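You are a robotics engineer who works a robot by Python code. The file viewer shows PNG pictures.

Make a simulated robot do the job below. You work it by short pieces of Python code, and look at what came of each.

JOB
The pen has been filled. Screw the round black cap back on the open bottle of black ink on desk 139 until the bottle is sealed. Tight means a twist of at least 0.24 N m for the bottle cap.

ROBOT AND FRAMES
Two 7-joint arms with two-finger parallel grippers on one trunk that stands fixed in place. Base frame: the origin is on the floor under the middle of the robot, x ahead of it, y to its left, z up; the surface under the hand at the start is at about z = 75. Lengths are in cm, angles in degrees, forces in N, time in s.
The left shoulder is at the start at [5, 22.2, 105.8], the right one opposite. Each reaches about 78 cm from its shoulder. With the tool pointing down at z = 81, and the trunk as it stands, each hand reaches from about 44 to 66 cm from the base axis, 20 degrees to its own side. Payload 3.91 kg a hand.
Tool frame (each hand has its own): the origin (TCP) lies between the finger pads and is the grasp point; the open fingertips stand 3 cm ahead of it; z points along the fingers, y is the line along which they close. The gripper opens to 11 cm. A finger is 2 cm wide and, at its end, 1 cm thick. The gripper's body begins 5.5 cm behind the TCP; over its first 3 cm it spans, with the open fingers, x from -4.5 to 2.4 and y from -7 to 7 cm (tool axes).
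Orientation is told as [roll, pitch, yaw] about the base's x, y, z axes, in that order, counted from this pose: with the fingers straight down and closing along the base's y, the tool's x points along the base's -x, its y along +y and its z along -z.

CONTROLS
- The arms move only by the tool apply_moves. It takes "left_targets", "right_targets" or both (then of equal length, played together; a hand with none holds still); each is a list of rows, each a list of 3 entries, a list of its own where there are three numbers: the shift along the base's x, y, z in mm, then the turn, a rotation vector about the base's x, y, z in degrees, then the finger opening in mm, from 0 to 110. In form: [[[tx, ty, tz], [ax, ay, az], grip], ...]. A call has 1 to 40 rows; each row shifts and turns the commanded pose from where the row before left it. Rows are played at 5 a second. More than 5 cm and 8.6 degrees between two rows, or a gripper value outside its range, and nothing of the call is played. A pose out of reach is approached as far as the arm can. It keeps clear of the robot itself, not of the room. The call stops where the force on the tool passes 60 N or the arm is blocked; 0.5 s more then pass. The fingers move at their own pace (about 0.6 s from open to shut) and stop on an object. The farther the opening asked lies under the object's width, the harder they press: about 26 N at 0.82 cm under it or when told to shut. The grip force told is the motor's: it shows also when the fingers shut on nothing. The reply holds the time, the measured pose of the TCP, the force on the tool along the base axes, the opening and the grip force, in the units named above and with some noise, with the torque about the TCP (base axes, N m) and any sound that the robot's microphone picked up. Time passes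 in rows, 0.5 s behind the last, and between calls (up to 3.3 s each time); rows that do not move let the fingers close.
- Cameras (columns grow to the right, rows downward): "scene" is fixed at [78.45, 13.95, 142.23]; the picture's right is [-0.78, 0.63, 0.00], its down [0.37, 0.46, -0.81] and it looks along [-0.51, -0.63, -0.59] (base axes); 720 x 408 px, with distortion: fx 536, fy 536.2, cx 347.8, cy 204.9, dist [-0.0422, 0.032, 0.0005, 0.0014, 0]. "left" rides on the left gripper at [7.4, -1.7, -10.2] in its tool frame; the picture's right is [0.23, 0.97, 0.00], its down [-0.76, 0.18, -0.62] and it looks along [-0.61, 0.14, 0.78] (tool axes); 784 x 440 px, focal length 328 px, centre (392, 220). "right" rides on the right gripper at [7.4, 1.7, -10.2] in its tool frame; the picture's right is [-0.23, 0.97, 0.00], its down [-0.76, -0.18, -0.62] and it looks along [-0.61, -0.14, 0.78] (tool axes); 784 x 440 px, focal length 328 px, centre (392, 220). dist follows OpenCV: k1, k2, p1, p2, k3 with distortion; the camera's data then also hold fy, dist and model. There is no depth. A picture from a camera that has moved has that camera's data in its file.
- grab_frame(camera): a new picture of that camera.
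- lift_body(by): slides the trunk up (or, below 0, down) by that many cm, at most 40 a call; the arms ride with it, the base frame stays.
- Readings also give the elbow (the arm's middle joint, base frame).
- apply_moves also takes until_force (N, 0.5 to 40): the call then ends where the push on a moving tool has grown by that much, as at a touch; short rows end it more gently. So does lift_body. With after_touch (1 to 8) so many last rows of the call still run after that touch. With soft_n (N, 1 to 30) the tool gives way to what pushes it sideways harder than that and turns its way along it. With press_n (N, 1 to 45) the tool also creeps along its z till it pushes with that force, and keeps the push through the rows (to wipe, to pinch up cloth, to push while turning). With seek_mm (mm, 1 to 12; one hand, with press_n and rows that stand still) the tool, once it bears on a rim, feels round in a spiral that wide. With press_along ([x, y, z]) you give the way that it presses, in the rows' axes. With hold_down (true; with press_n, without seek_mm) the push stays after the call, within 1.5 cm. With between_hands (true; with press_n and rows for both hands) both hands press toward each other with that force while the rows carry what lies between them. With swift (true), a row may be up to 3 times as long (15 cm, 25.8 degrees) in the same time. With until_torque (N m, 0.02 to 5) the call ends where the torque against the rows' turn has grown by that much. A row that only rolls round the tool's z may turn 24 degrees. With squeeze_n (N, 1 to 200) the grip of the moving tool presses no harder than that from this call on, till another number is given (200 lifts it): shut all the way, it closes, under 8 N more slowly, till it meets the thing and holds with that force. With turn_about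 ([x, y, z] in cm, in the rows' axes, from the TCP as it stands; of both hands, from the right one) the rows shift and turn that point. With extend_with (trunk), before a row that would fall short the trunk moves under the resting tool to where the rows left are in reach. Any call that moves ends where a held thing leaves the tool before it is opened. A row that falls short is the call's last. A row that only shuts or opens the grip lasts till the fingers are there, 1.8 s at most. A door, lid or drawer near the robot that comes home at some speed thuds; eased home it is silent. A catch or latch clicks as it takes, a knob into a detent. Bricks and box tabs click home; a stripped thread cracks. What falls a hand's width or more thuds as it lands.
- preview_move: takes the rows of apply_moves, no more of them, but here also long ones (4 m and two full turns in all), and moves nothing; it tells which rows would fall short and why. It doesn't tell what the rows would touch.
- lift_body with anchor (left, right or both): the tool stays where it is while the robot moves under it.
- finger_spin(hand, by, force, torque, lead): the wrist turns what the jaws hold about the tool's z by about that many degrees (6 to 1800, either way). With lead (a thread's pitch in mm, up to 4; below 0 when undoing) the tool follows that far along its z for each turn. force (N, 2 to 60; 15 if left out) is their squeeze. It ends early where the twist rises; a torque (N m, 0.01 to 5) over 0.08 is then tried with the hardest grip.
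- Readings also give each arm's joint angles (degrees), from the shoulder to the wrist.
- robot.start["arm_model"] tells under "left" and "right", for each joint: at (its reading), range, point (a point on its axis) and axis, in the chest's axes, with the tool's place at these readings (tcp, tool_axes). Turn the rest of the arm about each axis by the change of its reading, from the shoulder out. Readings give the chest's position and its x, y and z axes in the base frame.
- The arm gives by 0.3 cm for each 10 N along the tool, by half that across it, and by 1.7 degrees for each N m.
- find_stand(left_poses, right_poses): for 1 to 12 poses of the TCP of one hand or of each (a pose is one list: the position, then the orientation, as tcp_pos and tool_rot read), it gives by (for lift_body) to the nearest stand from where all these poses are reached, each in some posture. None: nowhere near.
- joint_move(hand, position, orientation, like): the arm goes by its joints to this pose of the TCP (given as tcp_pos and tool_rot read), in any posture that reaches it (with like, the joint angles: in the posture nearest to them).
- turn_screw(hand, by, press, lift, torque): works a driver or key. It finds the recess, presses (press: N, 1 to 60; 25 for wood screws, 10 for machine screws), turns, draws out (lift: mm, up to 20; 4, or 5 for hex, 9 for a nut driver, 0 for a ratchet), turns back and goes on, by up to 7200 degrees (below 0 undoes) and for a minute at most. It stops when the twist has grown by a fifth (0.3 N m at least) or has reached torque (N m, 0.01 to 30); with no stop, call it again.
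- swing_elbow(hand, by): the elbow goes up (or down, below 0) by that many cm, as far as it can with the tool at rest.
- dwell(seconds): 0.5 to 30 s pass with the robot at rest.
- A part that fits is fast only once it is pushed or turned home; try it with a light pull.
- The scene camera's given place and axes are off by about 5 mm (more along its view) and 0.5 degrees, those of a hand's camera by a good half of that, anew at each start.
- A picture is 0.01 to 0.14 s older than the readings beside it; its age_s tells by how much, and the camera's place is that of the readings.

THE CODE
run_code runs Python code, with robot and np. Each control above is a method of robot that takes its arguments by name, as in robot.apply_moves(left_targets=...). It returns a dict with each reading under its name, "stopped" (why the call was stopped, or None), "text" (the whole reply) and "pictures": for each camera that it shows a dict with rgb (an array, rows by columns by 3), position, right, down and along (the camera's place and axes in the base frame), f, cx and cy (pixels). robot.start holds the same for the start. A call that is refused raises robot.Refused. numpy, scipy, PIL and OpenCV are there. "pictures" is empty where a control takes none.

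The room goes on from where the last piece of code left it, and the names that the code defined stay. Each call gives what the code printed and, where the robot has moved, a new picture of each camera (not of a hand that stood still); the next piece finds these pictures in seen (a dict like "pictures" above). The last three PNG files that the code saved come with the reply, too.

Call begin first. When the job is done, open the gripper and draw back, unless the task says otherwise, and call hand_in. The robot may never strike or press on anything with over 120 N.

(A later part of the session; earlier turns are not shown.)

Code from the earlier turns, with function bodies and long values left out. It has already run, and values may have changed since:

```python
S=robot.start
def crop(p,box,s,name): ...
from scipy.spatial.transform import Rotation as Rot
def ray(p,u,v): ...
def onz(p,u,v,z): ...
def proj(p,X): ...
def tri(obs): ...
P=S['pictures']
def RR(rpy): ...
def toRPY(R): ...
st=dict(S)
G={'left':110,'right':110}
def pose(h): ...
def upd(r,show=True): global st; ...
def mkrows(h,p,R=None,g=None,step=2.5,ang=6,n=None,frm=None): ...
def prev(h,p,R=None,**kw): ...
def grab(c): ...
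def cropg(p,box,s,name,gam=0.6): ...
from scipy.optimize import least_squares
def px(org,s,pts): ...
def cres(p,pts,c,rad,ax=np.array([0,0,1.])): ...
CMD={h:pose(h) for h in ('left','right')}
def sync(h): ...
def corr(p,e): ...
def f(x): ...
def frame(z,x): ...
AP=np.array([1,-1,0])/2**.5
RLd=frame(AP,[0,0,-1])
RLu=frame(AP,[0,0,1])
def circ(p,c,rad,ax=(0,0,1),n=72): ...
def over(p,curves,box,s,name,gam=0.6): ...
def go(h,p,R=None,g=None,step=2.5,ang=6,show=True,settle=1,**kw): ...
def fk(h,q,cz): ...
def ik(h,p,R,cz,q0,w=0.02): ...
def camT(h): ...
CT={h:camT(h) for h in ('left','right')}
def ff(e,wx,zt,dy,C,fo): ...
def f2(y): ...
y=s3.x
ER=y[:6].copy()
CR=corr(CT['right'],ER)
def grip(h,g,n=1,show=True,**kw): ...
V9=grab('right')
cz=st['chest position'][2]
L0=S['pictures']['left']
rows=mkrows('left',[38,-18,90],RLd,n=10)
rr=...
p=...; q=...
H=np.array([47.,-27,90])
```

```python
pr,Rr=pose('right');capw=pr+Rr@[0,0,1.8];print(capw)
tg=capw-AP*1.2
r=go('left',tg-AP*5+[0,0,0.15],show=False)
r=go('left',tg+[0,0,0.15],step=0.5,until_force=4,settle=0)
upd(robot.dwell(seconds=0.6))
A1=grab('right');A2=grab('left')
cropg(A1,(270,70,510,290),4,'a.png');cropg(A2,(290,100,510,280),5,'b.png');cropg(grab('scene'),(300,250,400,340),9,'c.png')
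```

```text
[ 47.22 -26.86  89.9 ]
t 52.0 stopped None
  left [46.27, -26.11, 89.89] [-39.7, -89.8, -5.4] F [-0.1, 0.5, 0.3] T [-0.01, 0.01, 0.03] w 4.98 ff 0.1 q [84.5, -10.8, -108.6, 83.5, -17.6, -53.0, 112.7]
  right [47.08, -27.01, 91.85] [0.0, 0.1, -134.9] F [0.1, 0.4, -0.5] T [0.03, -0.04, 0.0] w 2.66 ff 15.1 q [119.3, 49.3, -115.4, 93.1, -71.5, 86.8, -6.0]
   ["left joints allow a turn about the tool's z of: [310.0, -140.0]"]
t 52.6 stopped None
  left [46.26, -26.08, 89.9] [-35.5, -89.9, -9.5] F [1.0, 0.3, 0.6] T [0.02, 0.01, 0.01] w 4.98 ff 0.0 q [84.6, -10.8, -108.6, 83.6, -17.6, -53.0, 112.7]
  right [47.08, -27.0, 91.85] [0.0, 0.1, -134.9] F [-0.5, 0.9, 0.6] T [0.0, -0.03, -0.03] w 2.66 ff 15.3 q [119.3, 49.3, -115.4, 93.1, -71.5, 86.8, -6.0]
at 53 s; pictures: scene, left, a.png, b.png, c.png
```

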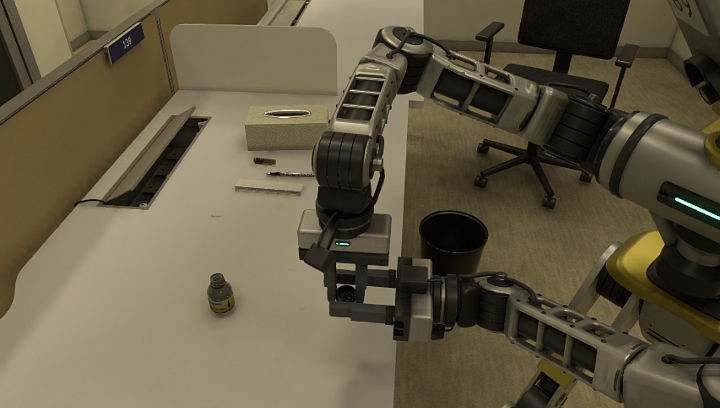

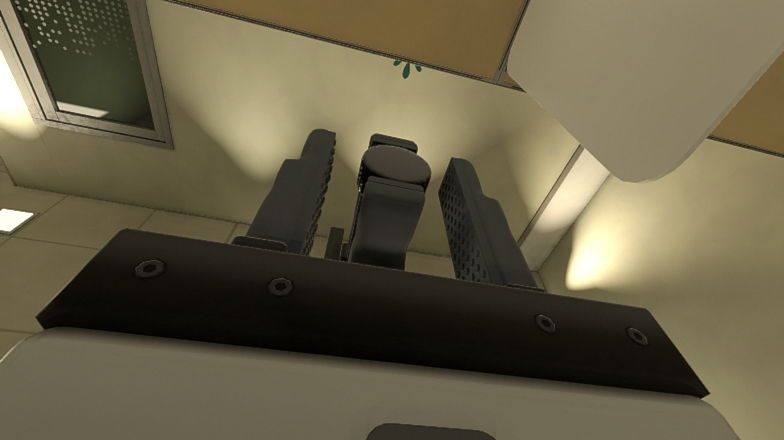

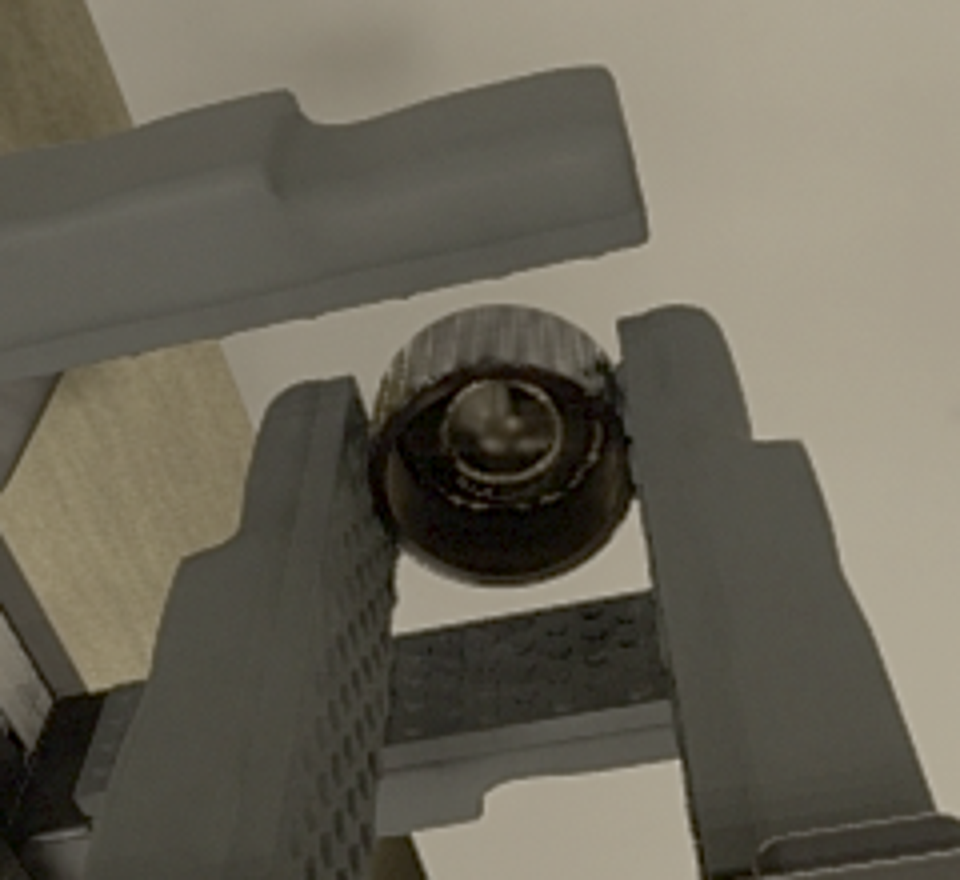

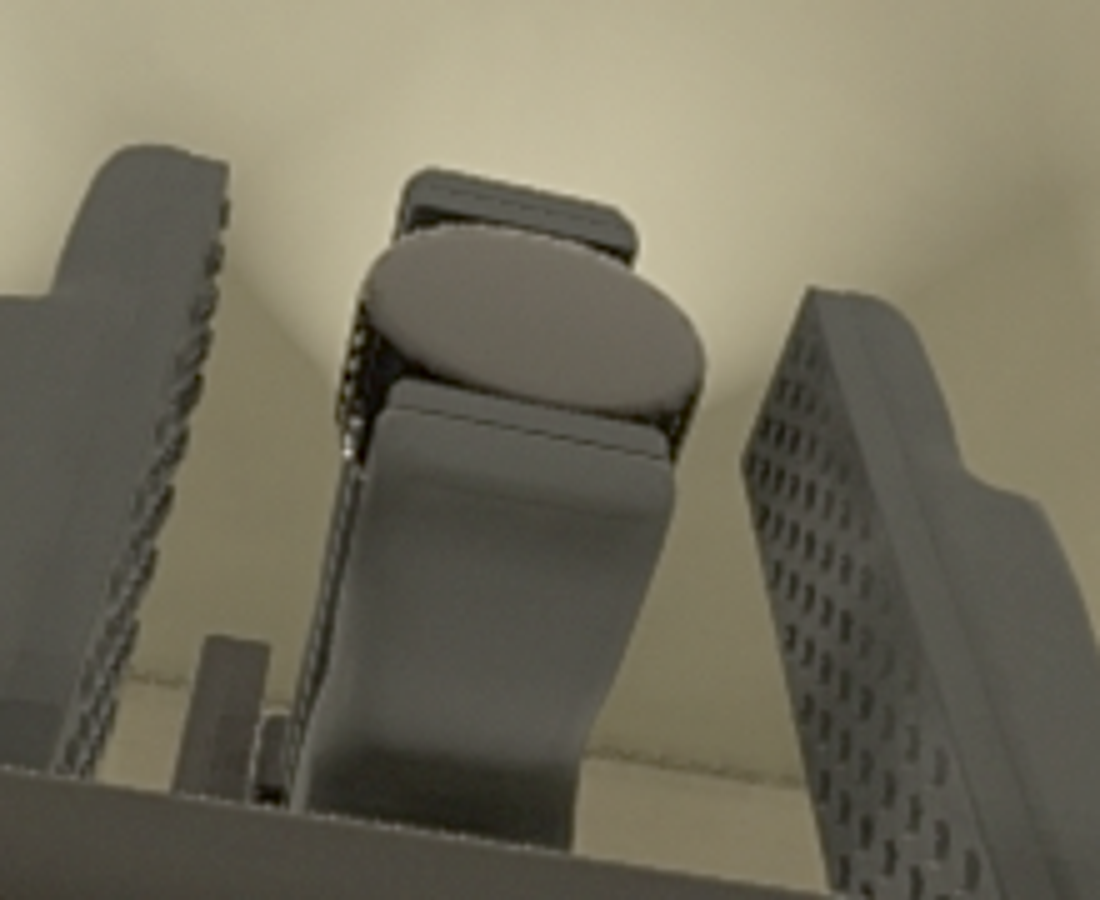

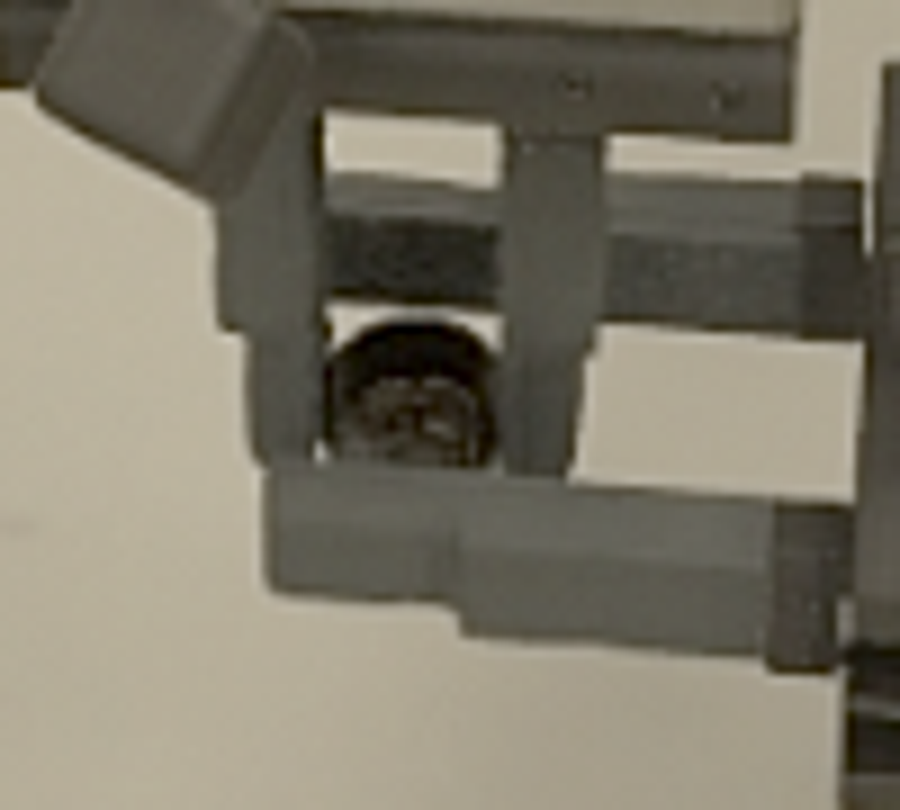

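```python
fl=[(4.98,-1,1,(335.5,132.1)),(4.98,1,1,(451.5,156.9)),(4.98,1,-1,(437.9,192.5)),(11,-1,1,(261.5,117)),(11,-1,-1,(262,157)),(11,1,1,(513.5,170.5)),(11,1,-1,(497,205))]
s5=least_squares(lambda e:ff(e,*y[18:21],CT['left'],fl)+list(e[:3]/0.2*.5)+list(e[3:]/0.3*.5),np.zeros(6));EL=s5.x;print(EL,s5.fun)
CL=corr(CT['left'],EL)
d=px((290,100),5,[(367,295),(420,235),(480,224),(600,250),(680,305),(703,365),(665,412),(600,415),(480,385),(400,345)])
for rad in (1.3,1.38):
    s6=least_squares(lambda z:cres(CL,d,z,rad,np.array([1.,0,0])),[0.6,0,1.2]);print(rad,s6.x,s6.fun)
pl,Rl=pose('left');pr,Rr=pose('right');print('by readings, closed end',Rl.T@(pr+Rr@[0,0,2.5]-pl))
# left pad corner as the right camera sees it
u,v=px((270,70),4,[(648,240)])[0]
print(proj(CR,Rr.T@(pl+Rl@[-0.97,-2.61,2.46]-pr)),proj(CR,Rr.T@(pl+Rl@[-0.97,2.61,2.46]-pr)),(u,v))
```

```text
[ 0.14  0.54 -0.19 -0.19 -0.04 -0.08] [-0.51  0.03  0.36  0.46  0.3   0.18  0.06 -0.73  0.14  0.77  0.49  0.28 -0.82 -0.83  0.35  1.34 -0.47 -0.32 -0.06 -0.13]
1.3 [ 1.47 -0.04  0.02] [-0.03 -1.1   0.86  1.12 -0.88 -1.4   1.64  0.4  -1.3   0.68]
1.38 [1.13 0.05 0.67] [-0.03 -1.1   0.86  1.12 -0.88 -1.4   1.64  0.4  -1.3   0.68]
by readings, closed end [ 0.55 -0.07  1.23]
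[434.38 235.8 ] [412.18 125.68] (431.5, 129.5)
at 53 s; pictures: none, as the robot has not moved
```

```python
def addz(e,C,dz):
    A=np.array([C['right'],C['down'],C['along']]);e=e.copy();e[:3]+=A@[0,0,dz];return e
ER=addz(ER,CT['right'],0.54);EL=addz(EL,CT['left'],0.54);print(ER,EL)
CR=corr(CT['right'],ER);CL=corr(CT['left'],EL)
r=go('left',CMD['left'][0]+[0,0,-0.4],show=False)
grip('left',34,show=False)
grip('left',0,n=5,squeeze_n=15)
cropg(grab('right'),(270,70,510,290),4,'a.png');cropg(grab('left'),(290,100,510,280),5,'b.png')
```

```text
[ 0.1  -0.14  0.57  0.67 -0.54 -0.27] [ 0.14  0.2   0.23 -0.19 -0.04 -0.08]
t 55.6 stopped None
  left [46.29, -25.97, 89.48] [-20.3, -89.9, -24.7] F [-0.1, -0.4, -0.6] T [0.04, 0.0, -0.02] w 2.68 ff 15.2 q [83.9, -10.8, -108.8, 83.3, -18.3, -53.0, 112.9]
  right [47.08, -27.0, 91.85] [0.0, 0.1, -134.9] F [-0.1, 1.1, -1.0] T [0.0, 0.01, -0.01] w 2.66 ff 14.7 q [119.3, 49.3, -115.4, 93.1, -71.5, 86.8, -6.1]
   ["left joints allow a turn about the tool's z of: [310.0, -140.0]"]
at 56 s; pictures: scene, left, a.png, b.png
```

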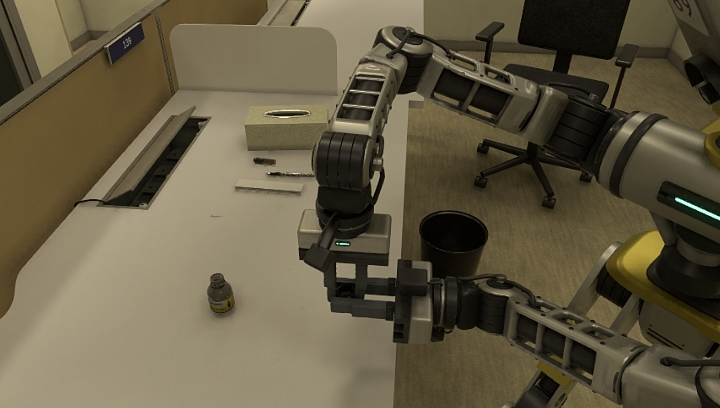

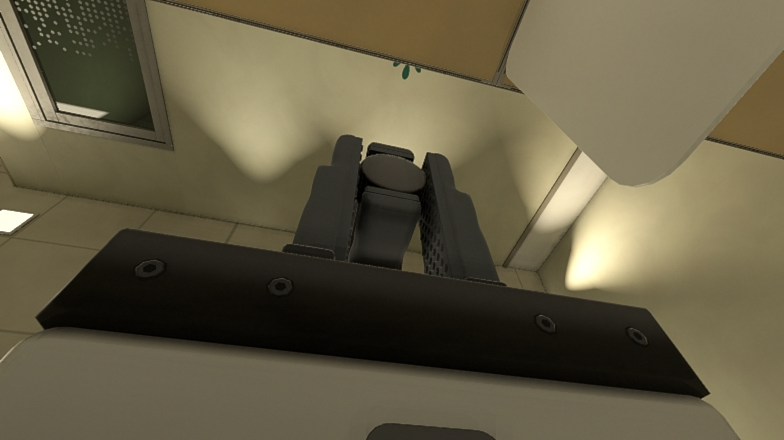

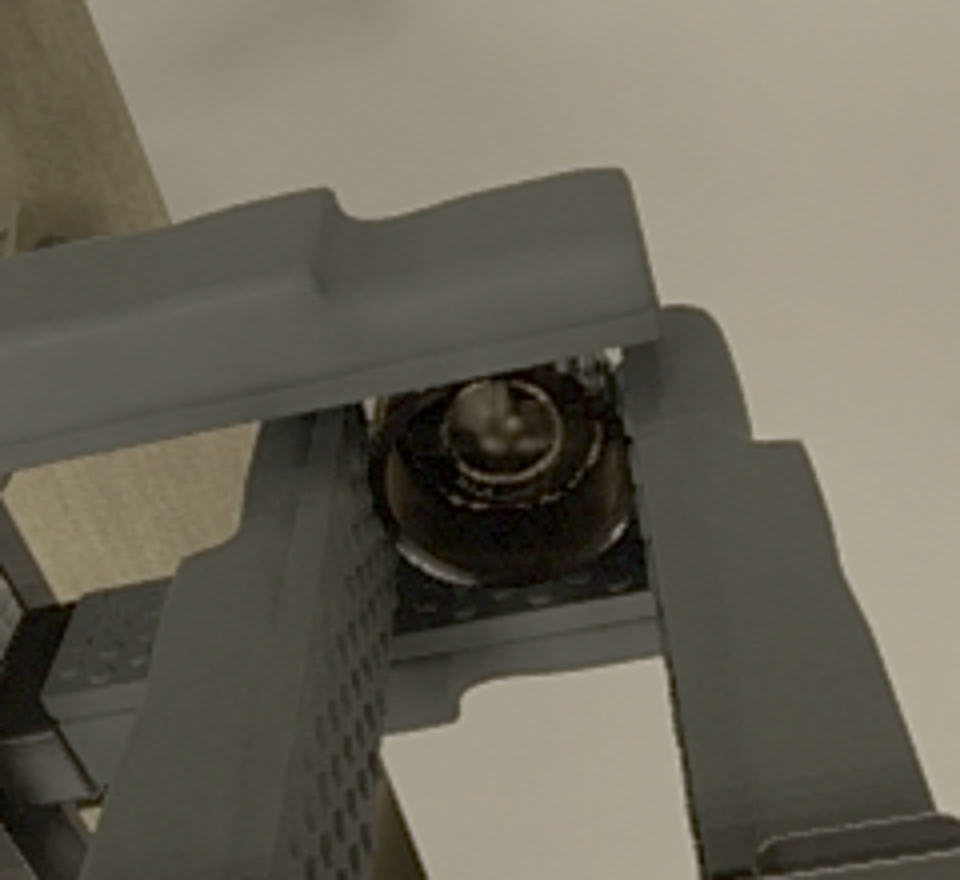

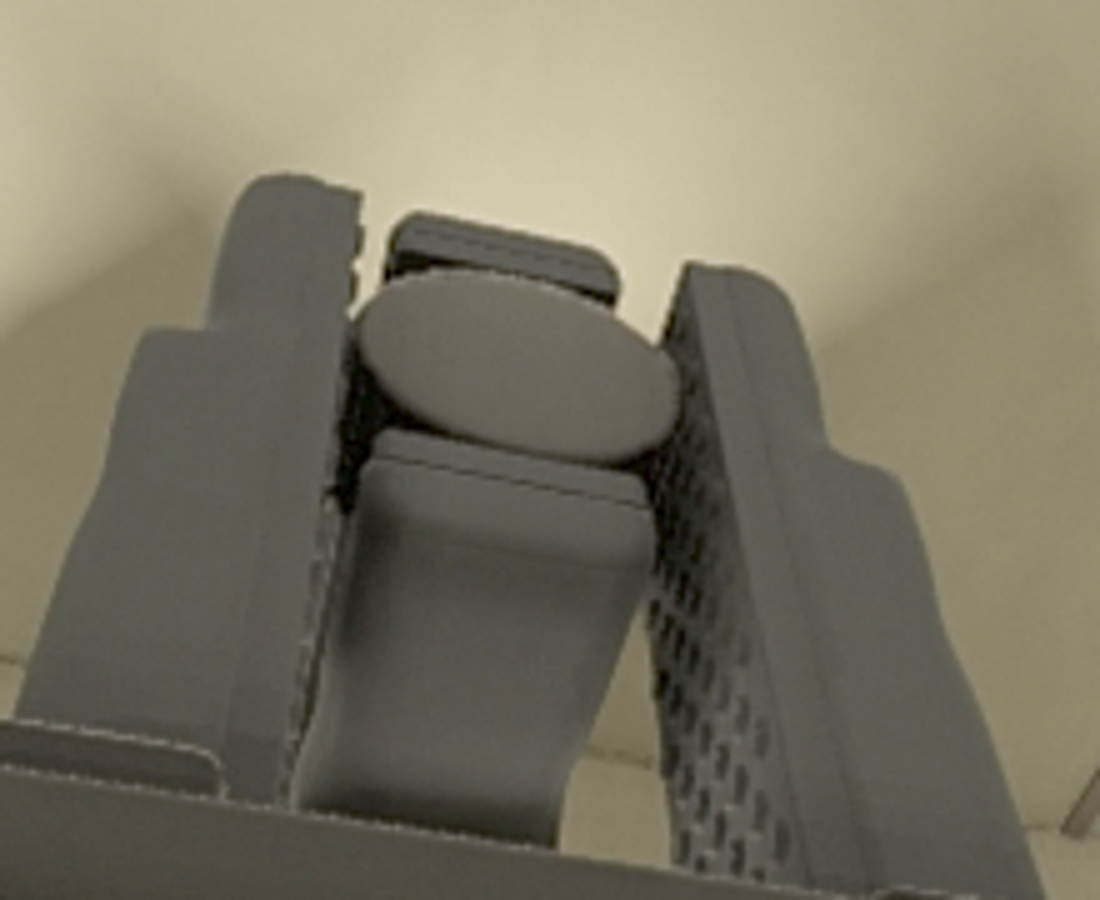

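```python
pl,Rl=pose('left');pr,Rr=pose('right')
capL=Rl.T@(pr+Rr@[0,0,2.38]-pl);print('cap mid in left tool',capL)
grip('right',42,n=2,show=False)
r=go('right',CMD['right'][0]+[0,0,6],step=1,show=False)
r=go('right',[54,-44,95],RR([0,0,-135]),g=70)
print(robot.preview_move(left_targets=[[[0,0,0],list(AP*20),0]]*9)['text'])
def roll(h,deg,per=12,show=True,**kw):
    p,R=CMD[h];n=int(np.ceil(abs(deg)/per));ax=R[:,2]
    rows=[[[0,0,0],list(map(float,ax*deg/n)),float(G[h])]]*n
    r=upd(robot.apply_moves(**{h+'_targets':rows},**kw),show)
    r['bad']=bool(r['stopped'] or 'out of reach' in r['text'])
    if r['bad']: sync(h);print('!! early')
    else: CMD[h]=(p,Rot.from_rotvec(ax*np.radians(deg)).as_matrix()@R)
    return r
if st['left_grip_width']>2.5 and not r['bad']: r=roll('left',180,per=10)
```

```text
cap mid in left tool [ 0.01 -0.17  1.29]
t 60.1 stopped None
  left [46.28, -25.97, 89.48] [-23.0, -89.8, -21.9] F [-1.2, 0.2, -0.3] T [0.0, -0.01, 0.01] w 2.68 ff 15.5 q [84.2, -10.8, -108.6, 83.4, -18.0, -53.0, 112.8]
  right [54.04, -44.02, 94.91] [-0.3, -0.5, -135.3] F [-0.1, -0.5, 0.1] T [0.0, 0.0, 0.02] w 6.96 ff 0.0 q [114.0, 45.3, -114.9, 48.1, -72.8, 96.2, -44.6]
   ["right joints allow a turn about the tool's z of: [220.0, -120.0]"]
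every row is in reach
t 64.2 stopped None
  left [46.39, -26.16, 89.47] [-130.3, 89.5, 4.8] F [-0.8, -0.2, 0.2] T [0.0, -0.03, -0.03] w 2.68 ff 15.1 q [90.8, -13.9, -116.3, 82.8, -15.8, -55.4, -57.6]
  right [54.05, -44.01, 94.9] [-0.2, -0.5, -135.3] F [-0.5, 0.0, 0.1] T [0.02, 0.02, 0.01] w 6.96 ff 0.0 q [114.1, 45.5, -115.4, 48.8, -72.6, 95.6, -44.3]
   ["left joints allow a turn about the tool's z of: [130.0, -190.0]"]
at 64 s; pictures: scene, right, left
```

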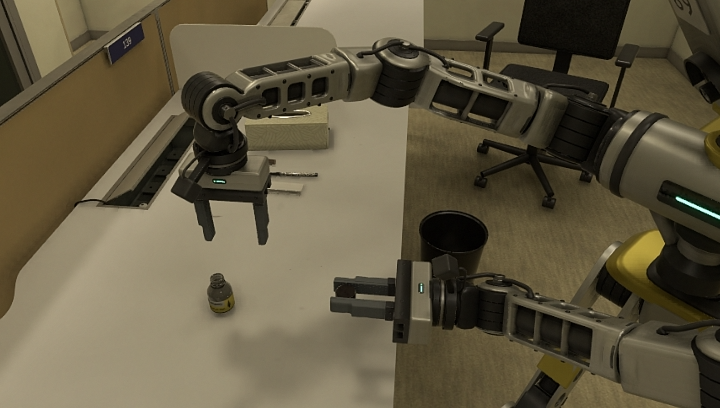

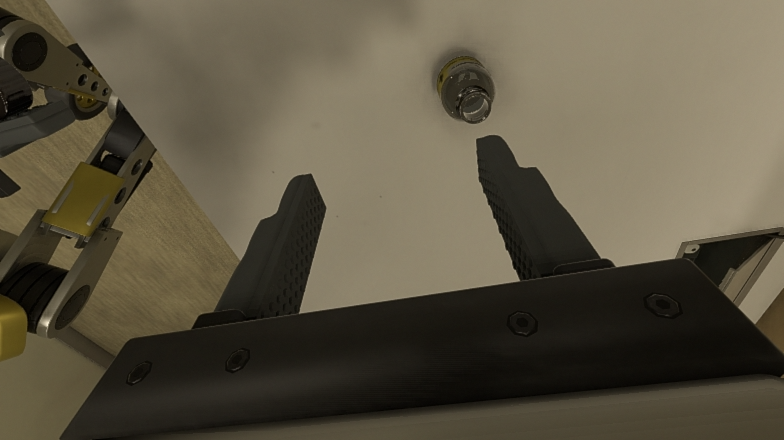

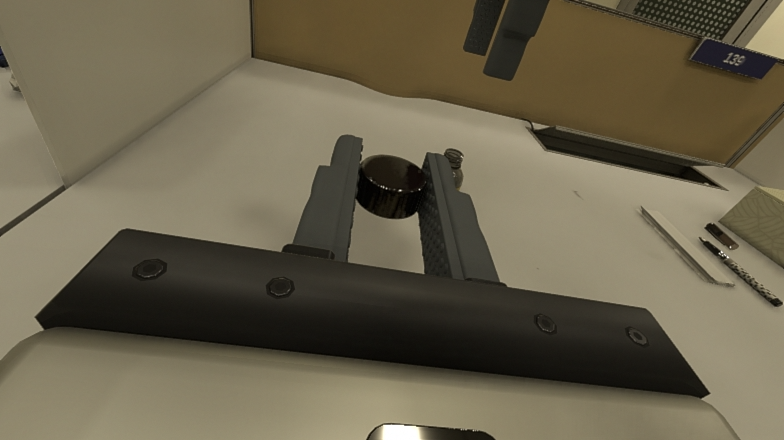

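```python
Lp=corr(seen['left'],EL)
print('divider foot',onz(Lp,65,186,75),onz(Lp,250,57,75),onz(Lp,0,236,75))
scene0=S['pictures']['scene']
B0=np.array([56.23,-49.29])
r=go('left',[47,-8,91],show=False)
print(prev('right',[*B0,79.2],RR([0,0,-135]))['text'])
r=go('right',[*B0,87],RR([0,0,-135]),settle=2)
V10=grab('right');Vc=corr(V10,ER)
def botcurves(V,c,zm=81.58): return [circ(V,[*c,zm],1.1),circ(V,[*c,zm-3.53],2.05),circ(V,[*c,zm-6.14],2.05)]
over(V10,botcurves(Vc,B0),(310,60,490,240),5,'a.png')
```

```text
divider foot [ 74.59 -17.74  75.  ] [108.97 -51.81  75.  ] [ 69.7  -13.38  75.  ]
every row is in reach
every row is in reach
t 67.9 stopped None
  left [46.94, -8.31, 90.81] [-158.1, 89.7, -23.2] F [-0.3, 0.6, -0.4] T [-0.02, 0.02, -0.01] w 2.68 ff 15.3 q [98.9, 19.0, -121.7, 114.5, -27.7, -55.6, -53.0]
  right [56.35, -49.25, 86.9] [-0.3, -0.5, -135.3] F [-0.8, 0.0, 0.1] T [0.02, -0.01, -0.05] w 6.96 ff 0.1 q [99.6, 37.7, -113.5, 22.2, -71.1, 90.9, -61.7]
   ["right joints allow a turn about the tool's z of: [230.0, -110.0]"]
at 68 s; pictures: scene, right, left, a.png
```

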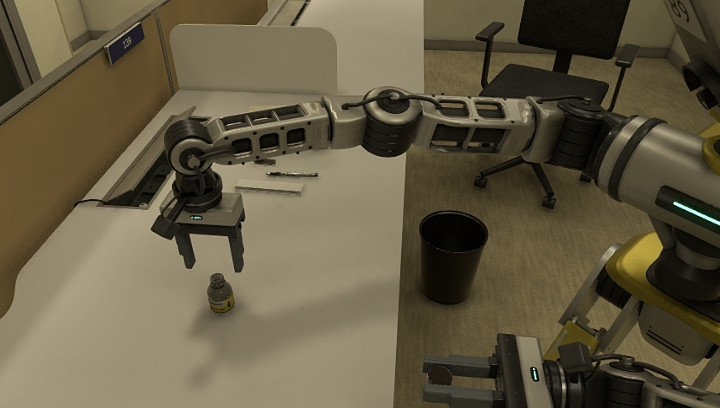

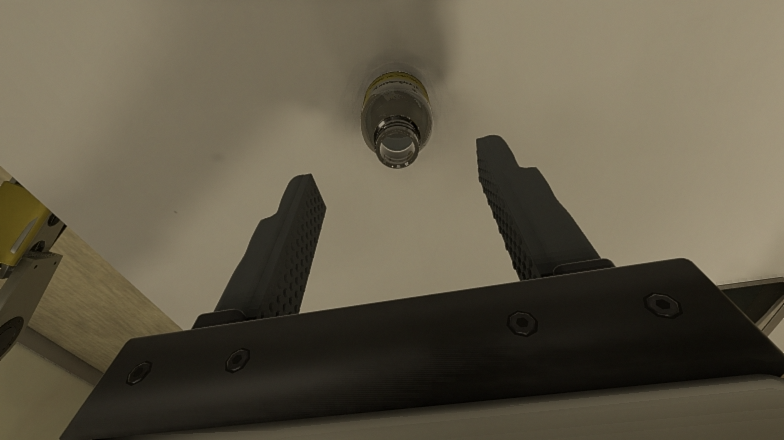

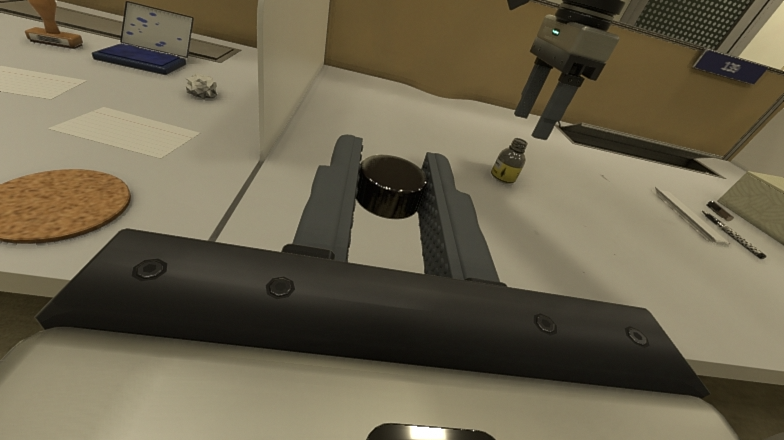

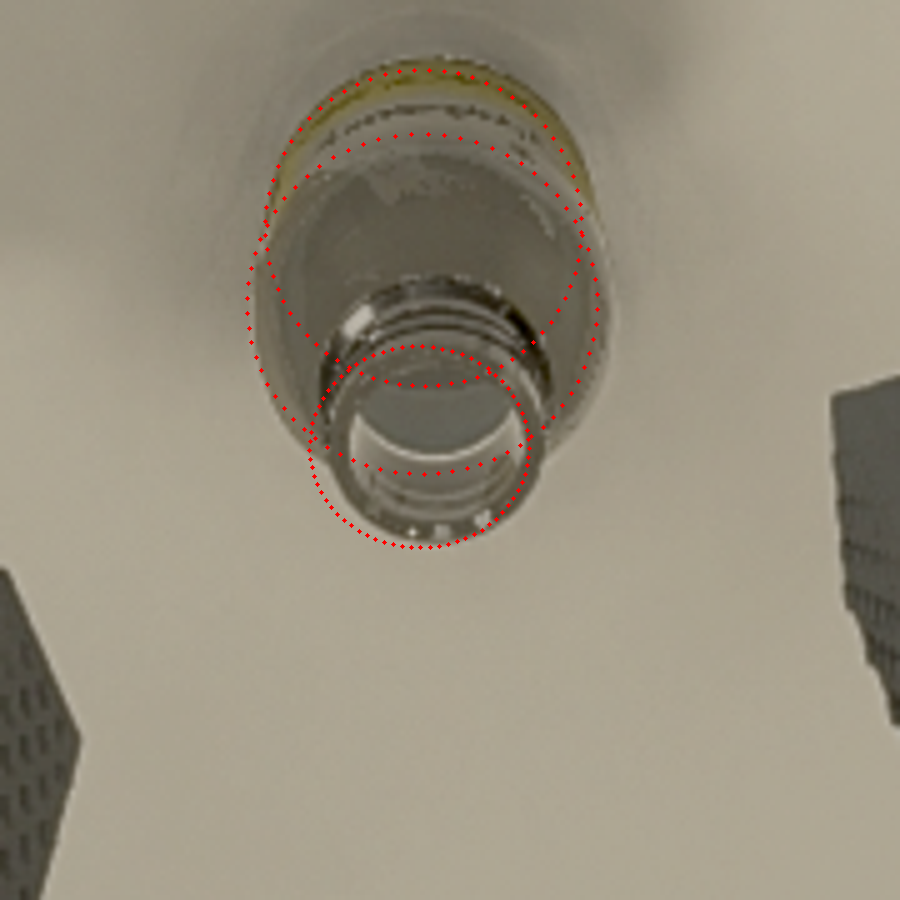

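```python
B0=np.array([56.35,-49.34]);sync('right')
r=go('right',[*B0,84],RR([0,0,-135]),step=1,show=False)
r=go('right',[*B0,79.2],step=0.5,until_force=4,settle=0)
V11=grab('right');Vc=corr(V11,ER)
over(V11,botcurves(Vc,B0),(290,100,510,320),4,'a.png')
```

```text
t 71.1 stopped None
  left [46.96, -8.3, 90.8] [-161.5, 89.7, -26.5] F [-0.5, 1.4, 0.6] T [-0.01, 0.03, -0.01] w 2.68 ff 14.8 q [98.9, 19.1, -121.7, 114.6, -27.6, -55.6, -53.0]
  right [56.47, -49.32, 79.26] [0.2, 0.0, -134.8] F [-0.4, 0.2, -0.7] T [0.03, 0.0, 0.0] w 6.96 ff 0.0 q [91.1, 38.8, -111.8, 24.0, -70.2, 82.1, -61.5]
   ["right joints allow a turn about the tool's z of: [230.0, -110.0]"]
at 71 s; pictures: scene, right, left, a.png
```

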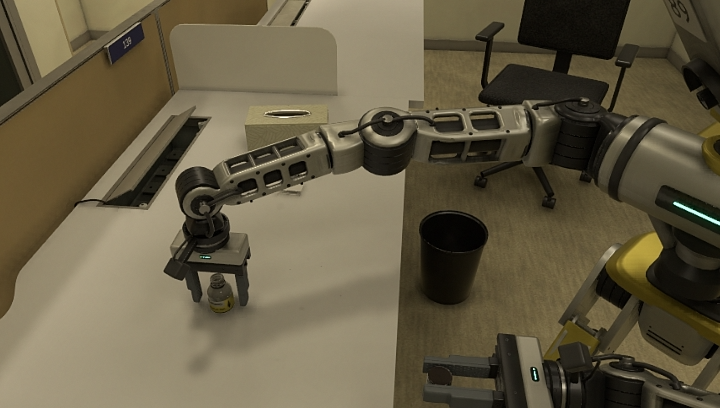

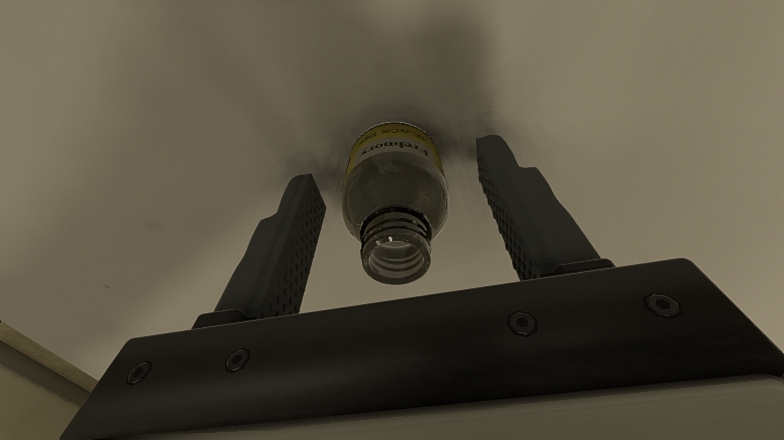

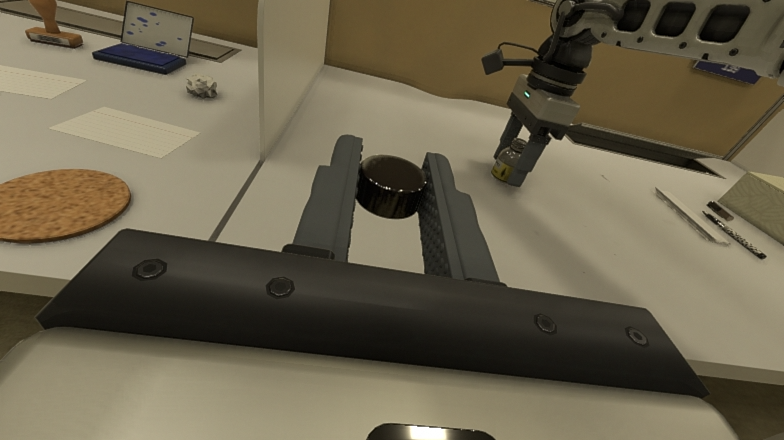

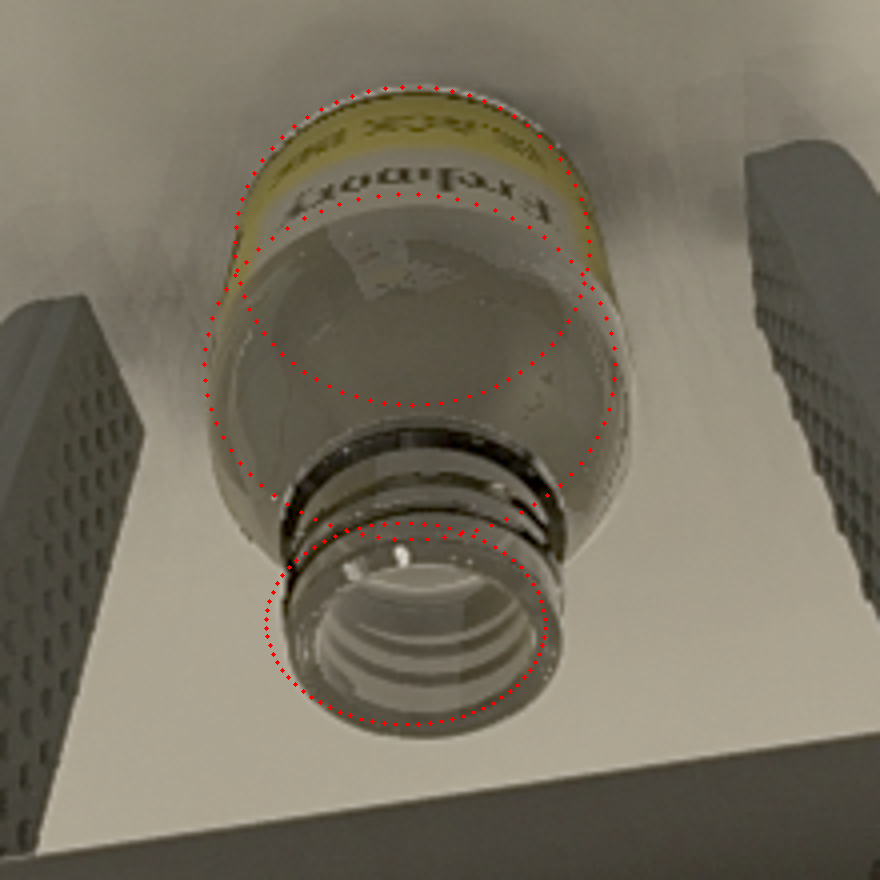

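```python
grip('right',50,show=False)
grip('right',0,n=5,squeeze_n=15)
PICK=pose('right');V12=grab('right')
r=go('right',CMD['right'][0]+[0,0,2.2],step=0.4,settle=3)
cropg(grab('right'),(290,100,510,320),4,'a.png')
```

```text
t 73.7 stopped None
  left [46.95, -8.29, 90.81] [-161.6, 89.7, -26.7] F [-0.1, -0.5, -0.1] T [-0.03, 0.01, 0.01] w 2.68 ff 15.4 q [98.9, 19.1, -121.7, 114.6, -27.6, -55.6, -53.0]
  right [56.2, -49.37, 79.14] [0.1, 0.5, -134.8] F [0.6, -0.9, -0.4] T [0.01, 0.0, -0.01] w 4.0 ff 14.6 q [91.1, 39.3, -111.7, 24.6, -70.1, 81.9, -61.4]
   ["right joints allow a turn about the tool's z of: [230.0, -110.0]"]
t 75.6 stopped None
  left [46.95, -8.3, 90.8] [-161.5, 89.7, -26.6] F [0.4, 1.0, 0.4] T [0.01, 0.02, 0.02] w 2.68 ff 15.4 q [98.9, 19.1, -121.7, 114.6, -27.6, -55.6, -53.1]
  right [56.33, -49.4, 81.42] [0.1, 0.5, -134.8] F [0.7, -0.7, -1.2] T [0.01, 0.01, 0.01] w 4.0 ff 15.4 q [93.8, 39.7, -111.8, 25.3, -70.8, 84.2, -61.1]
   ["right joints allow a turn about the tool's z of: [230.0, -110.0]"]
at 76 s; pictures: scene, right, a.png
```

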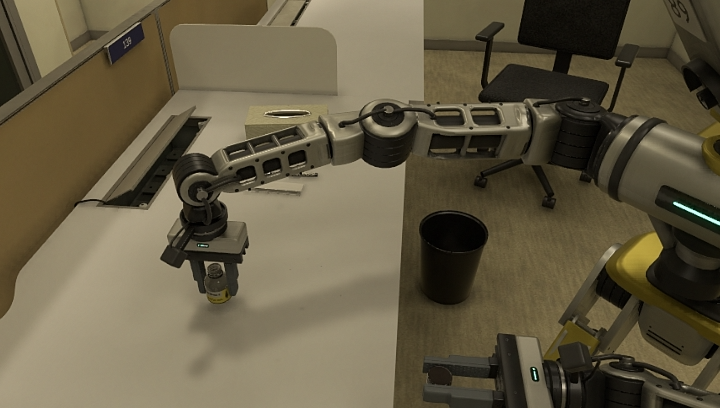

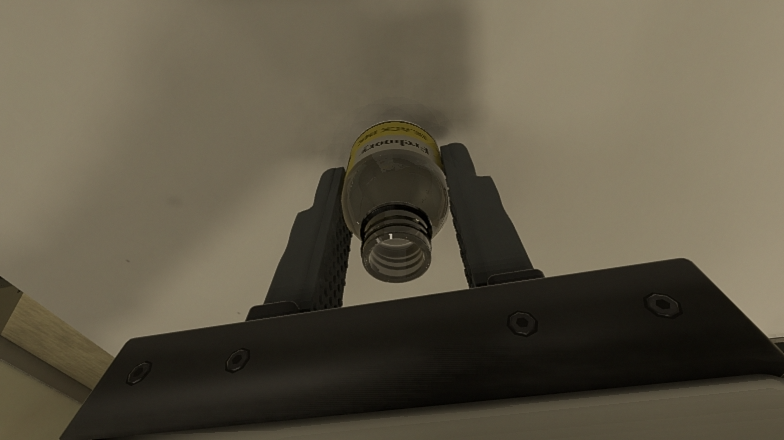

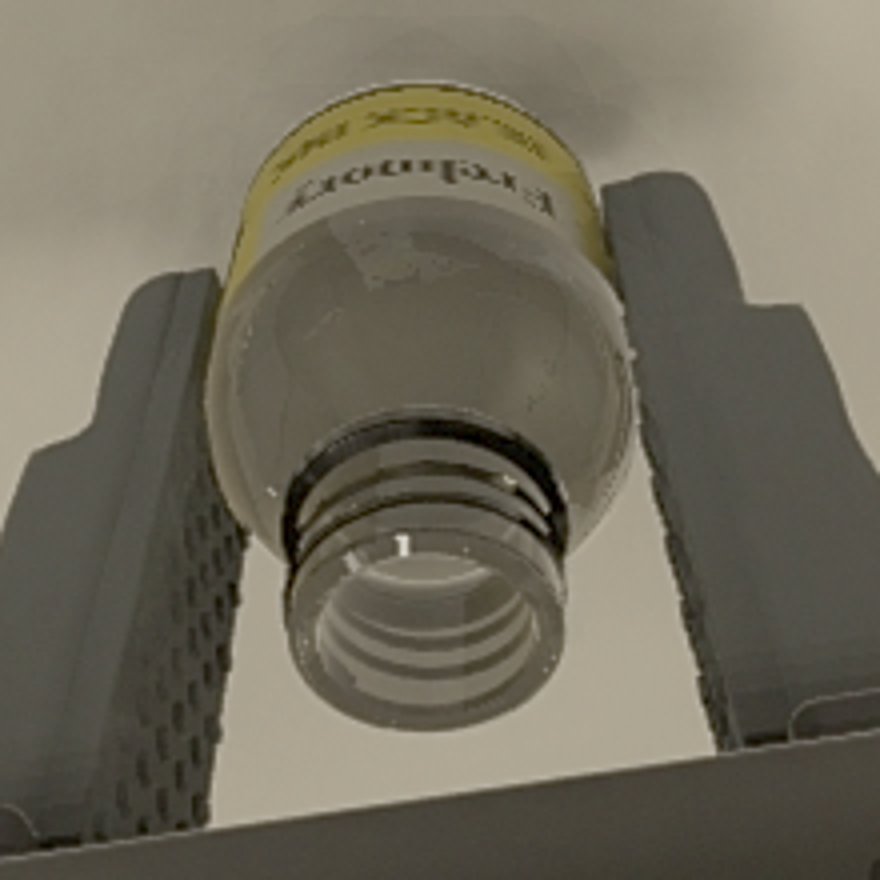

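```python
def smooth(h,p,n=30,show=True,**kw):
    p0,R=CMD[h];d=(np.array(p,float)-p0)*10
    t=np.linspace(0,1,n+1);s=np.diff(0.5-0.5*np.cos(np.pi*t))
    rows=[[list(map(float,d*k)),[0,0,0],float(G[h])] for k in s]
    r=upd(robot.apply_moves(**{h+'_targets':rows},**kw),show)
    r['bad']=bool(r['stopped'] or 'out of reach' in r['text'])
    if r['bad']: sync(h);print('!! early')
    else: CMD[h]=(np.array(p,float),R)
    return r
B1=np.array([42.5,-27.5])
r=prev('right',[*B1,81.4])
if 'every' in r['text']: r=smooth('right',[*B1,81.4],n=36)
V13=grab('right')
```

```text
every row is in reach
t 83.1 stopped None
  left [46.97, -8.29, 90.83] [-161.7, 89.7, -26.8] F [0.1, 0.2, -0.1] T [-0.01, -0.02, 0.02] w 2.68 ff 15.6 q [98.7, 19.0, -121.8, 114.4, -27.9, -55.6, -53.0]
  right [42.38, -27.44, 81.53] [0.1, 0.5, -134.8] F [0.1, -0.1, -1.3] T [-0.02, -0.01, 0.0] w 4.0 ff 15.3 q [109.6, 58.1, -117.4, 107.9, -83.5, 76.5, 1.4]
   ["right joints allow a turn about the tool's z of: [170.0, -170.0]"]
at 83 s; pictures: scene, right
```

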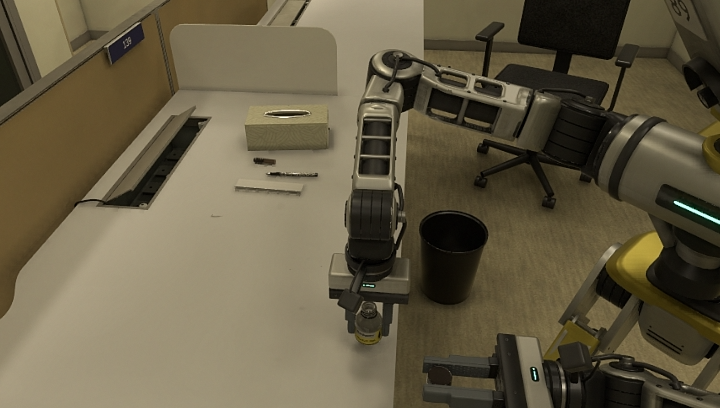

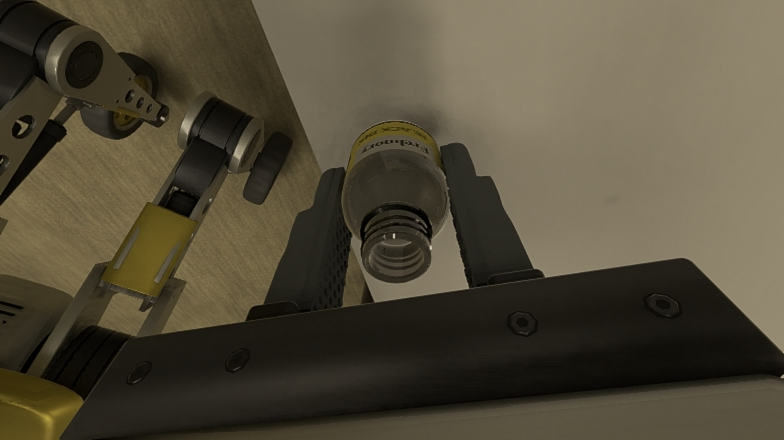

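```python
Vc=corr(V13,ER);ok=True
for u,v in ((250,0),(290,96),(321,168)):
    e=onz(Vc,u,v,75);dd=(np.r_[st['right_tcp_pos'][:2],75]-e)@AP;print(e,dd);ok&=3.7<dd<5.2
if ok:
    r=go('right',[*B1,79.8],step=0.4,show=False)
    r=go('right',[*B1,78.6],step=0.08,until_force=3,settle=0)
```

```text
[ 44.48 -19.15  75.  ] 4.380507898445716
[ 41.68 -21.98  75.  ] 4.3535911051747505
[ 38.88 -24.9   75.  ] 4.2717976151033294
t 87.2 stopped stopped in row 11 (right hand): the force on the tool changed by as much as was asked; the commanded pose now lies on the row's line, as far along as the tool got
  left [46.96, -8.29, 90.82] [-162.3, 89.8, -27.3] F [-0.5, -0.2, 0.1] T [0.04, -0.02, -0.02] w 2.68 ff 14.9 q [98.7, 19.0, -121.8, 114.4, -27.9, -55.6, -53.0]
  right [42.42, -27.44, 79.13] [0.1, 0.5, -134.8] F [0.3, -0.4, 0.1] T [-0.01, 0.0, -0.04] w 4.0 ff 15.2 q [106.7, 57.7, -118.2, 107.5, -85.7, 73.7, 1.8]
   ["right joints allow a turn about the tool's z of: [170.0, -170.0]", "stopped in row 11 (right hand): the force on the tool changed by as much as was asked; the commanded pose now lies on the row's line, as far along as the tool got"]
!! ended early stopped in row 11 (right hand): the force on the tool changed by as much as was asked; the commanded pose now lies on the row's line, as far along as the tool got
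at 87 s; pictures: scene, right
```

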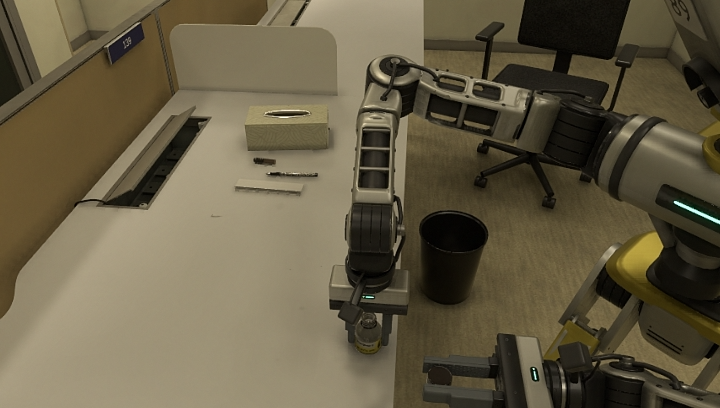

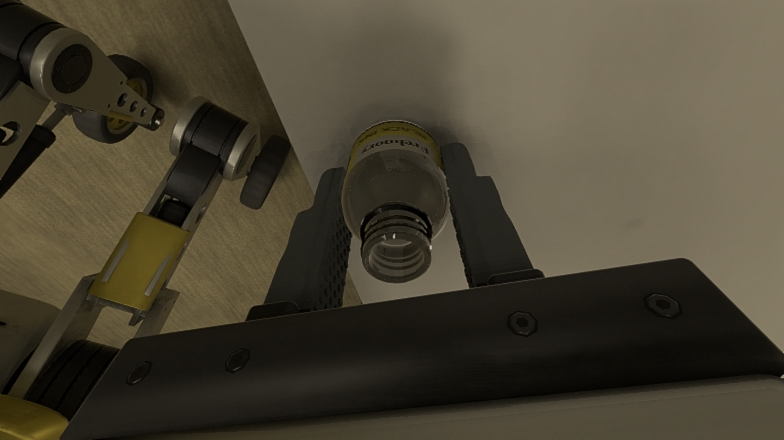

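```python
PLACE=pose('right');V14=grab('right');cropg(V14,(340,190,450,300),9,'a.png')
grip('right',46,n=2,show=False);grip('right',62,n=1,show=False)
r=go('right',CMD['right'][0]+[0,0,8],step=0.8,show=False)
V15=grab('right')
r=go('right',[43,-28,98],RR([0,0,-135]),g=42,show=False)
r=go('left',[51,-16.5,89],RLu)
pl,Rl=pose('left');cw=pl+Rl@[0,0,1.29];print(cw)
r=go('right',[cw[0],cw[1],98],show=False)
r=go('right',[cw[0],cw[1],cw[2]+5.0],step=1,settle=2)
```

```text
t 93.9 stopped None
  left [51.22, -16.64, 88.88] [-164.7, 89.7, -29.7] F [-0.8, 0.3, 0.1] T [0.04, 0.01, 0.0] w 2.68 ff 15.5 q [91.1, 3.3, -118.4, 91.6, -26.9, -50.0, -51.5]
  right [42.93, -28.16, 98.04] [0.2, -0.2, -135.4] F [0.3, 0.8, -0.5] T [0.01, -0.01, -0.02] w 4.23 ff 0.0 q [123.3, 55.9, -106.9, 99.4, -70.4, 98.2, -2.5]
   ["left joints allow a turn about the tool's z of: [150.0, -240.0]"]
[ 52.13 -17.55  88.89]
t 97.2 stopped None
  left [51.2, -16.65, 88.89] [-161.2, 89.7, -26.1] F [1.1, -0.2, 0.5] T [-0.01, 0.0, -0.02] w 2.68 ff 15.4 q [92.1, 3.4, -118.0, 92.2, -25.8, -49.9, -52.0]
  right [52.2, -17.61, 94.05] [0.2, -0.2, -135.4] F [-0.3, 0.0, 0.1] T [-0.01, 0.01, -0.04] w 4.23 ff 0.1 q [113.0, 30.4, -106.5, 75.8, -70.1, 90.9, -2.1]
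   ["right joints allow a turn about the tool's z of: [190.0, -170.0]"]
at 97 s; pictures: scene, right, left, a.png
```

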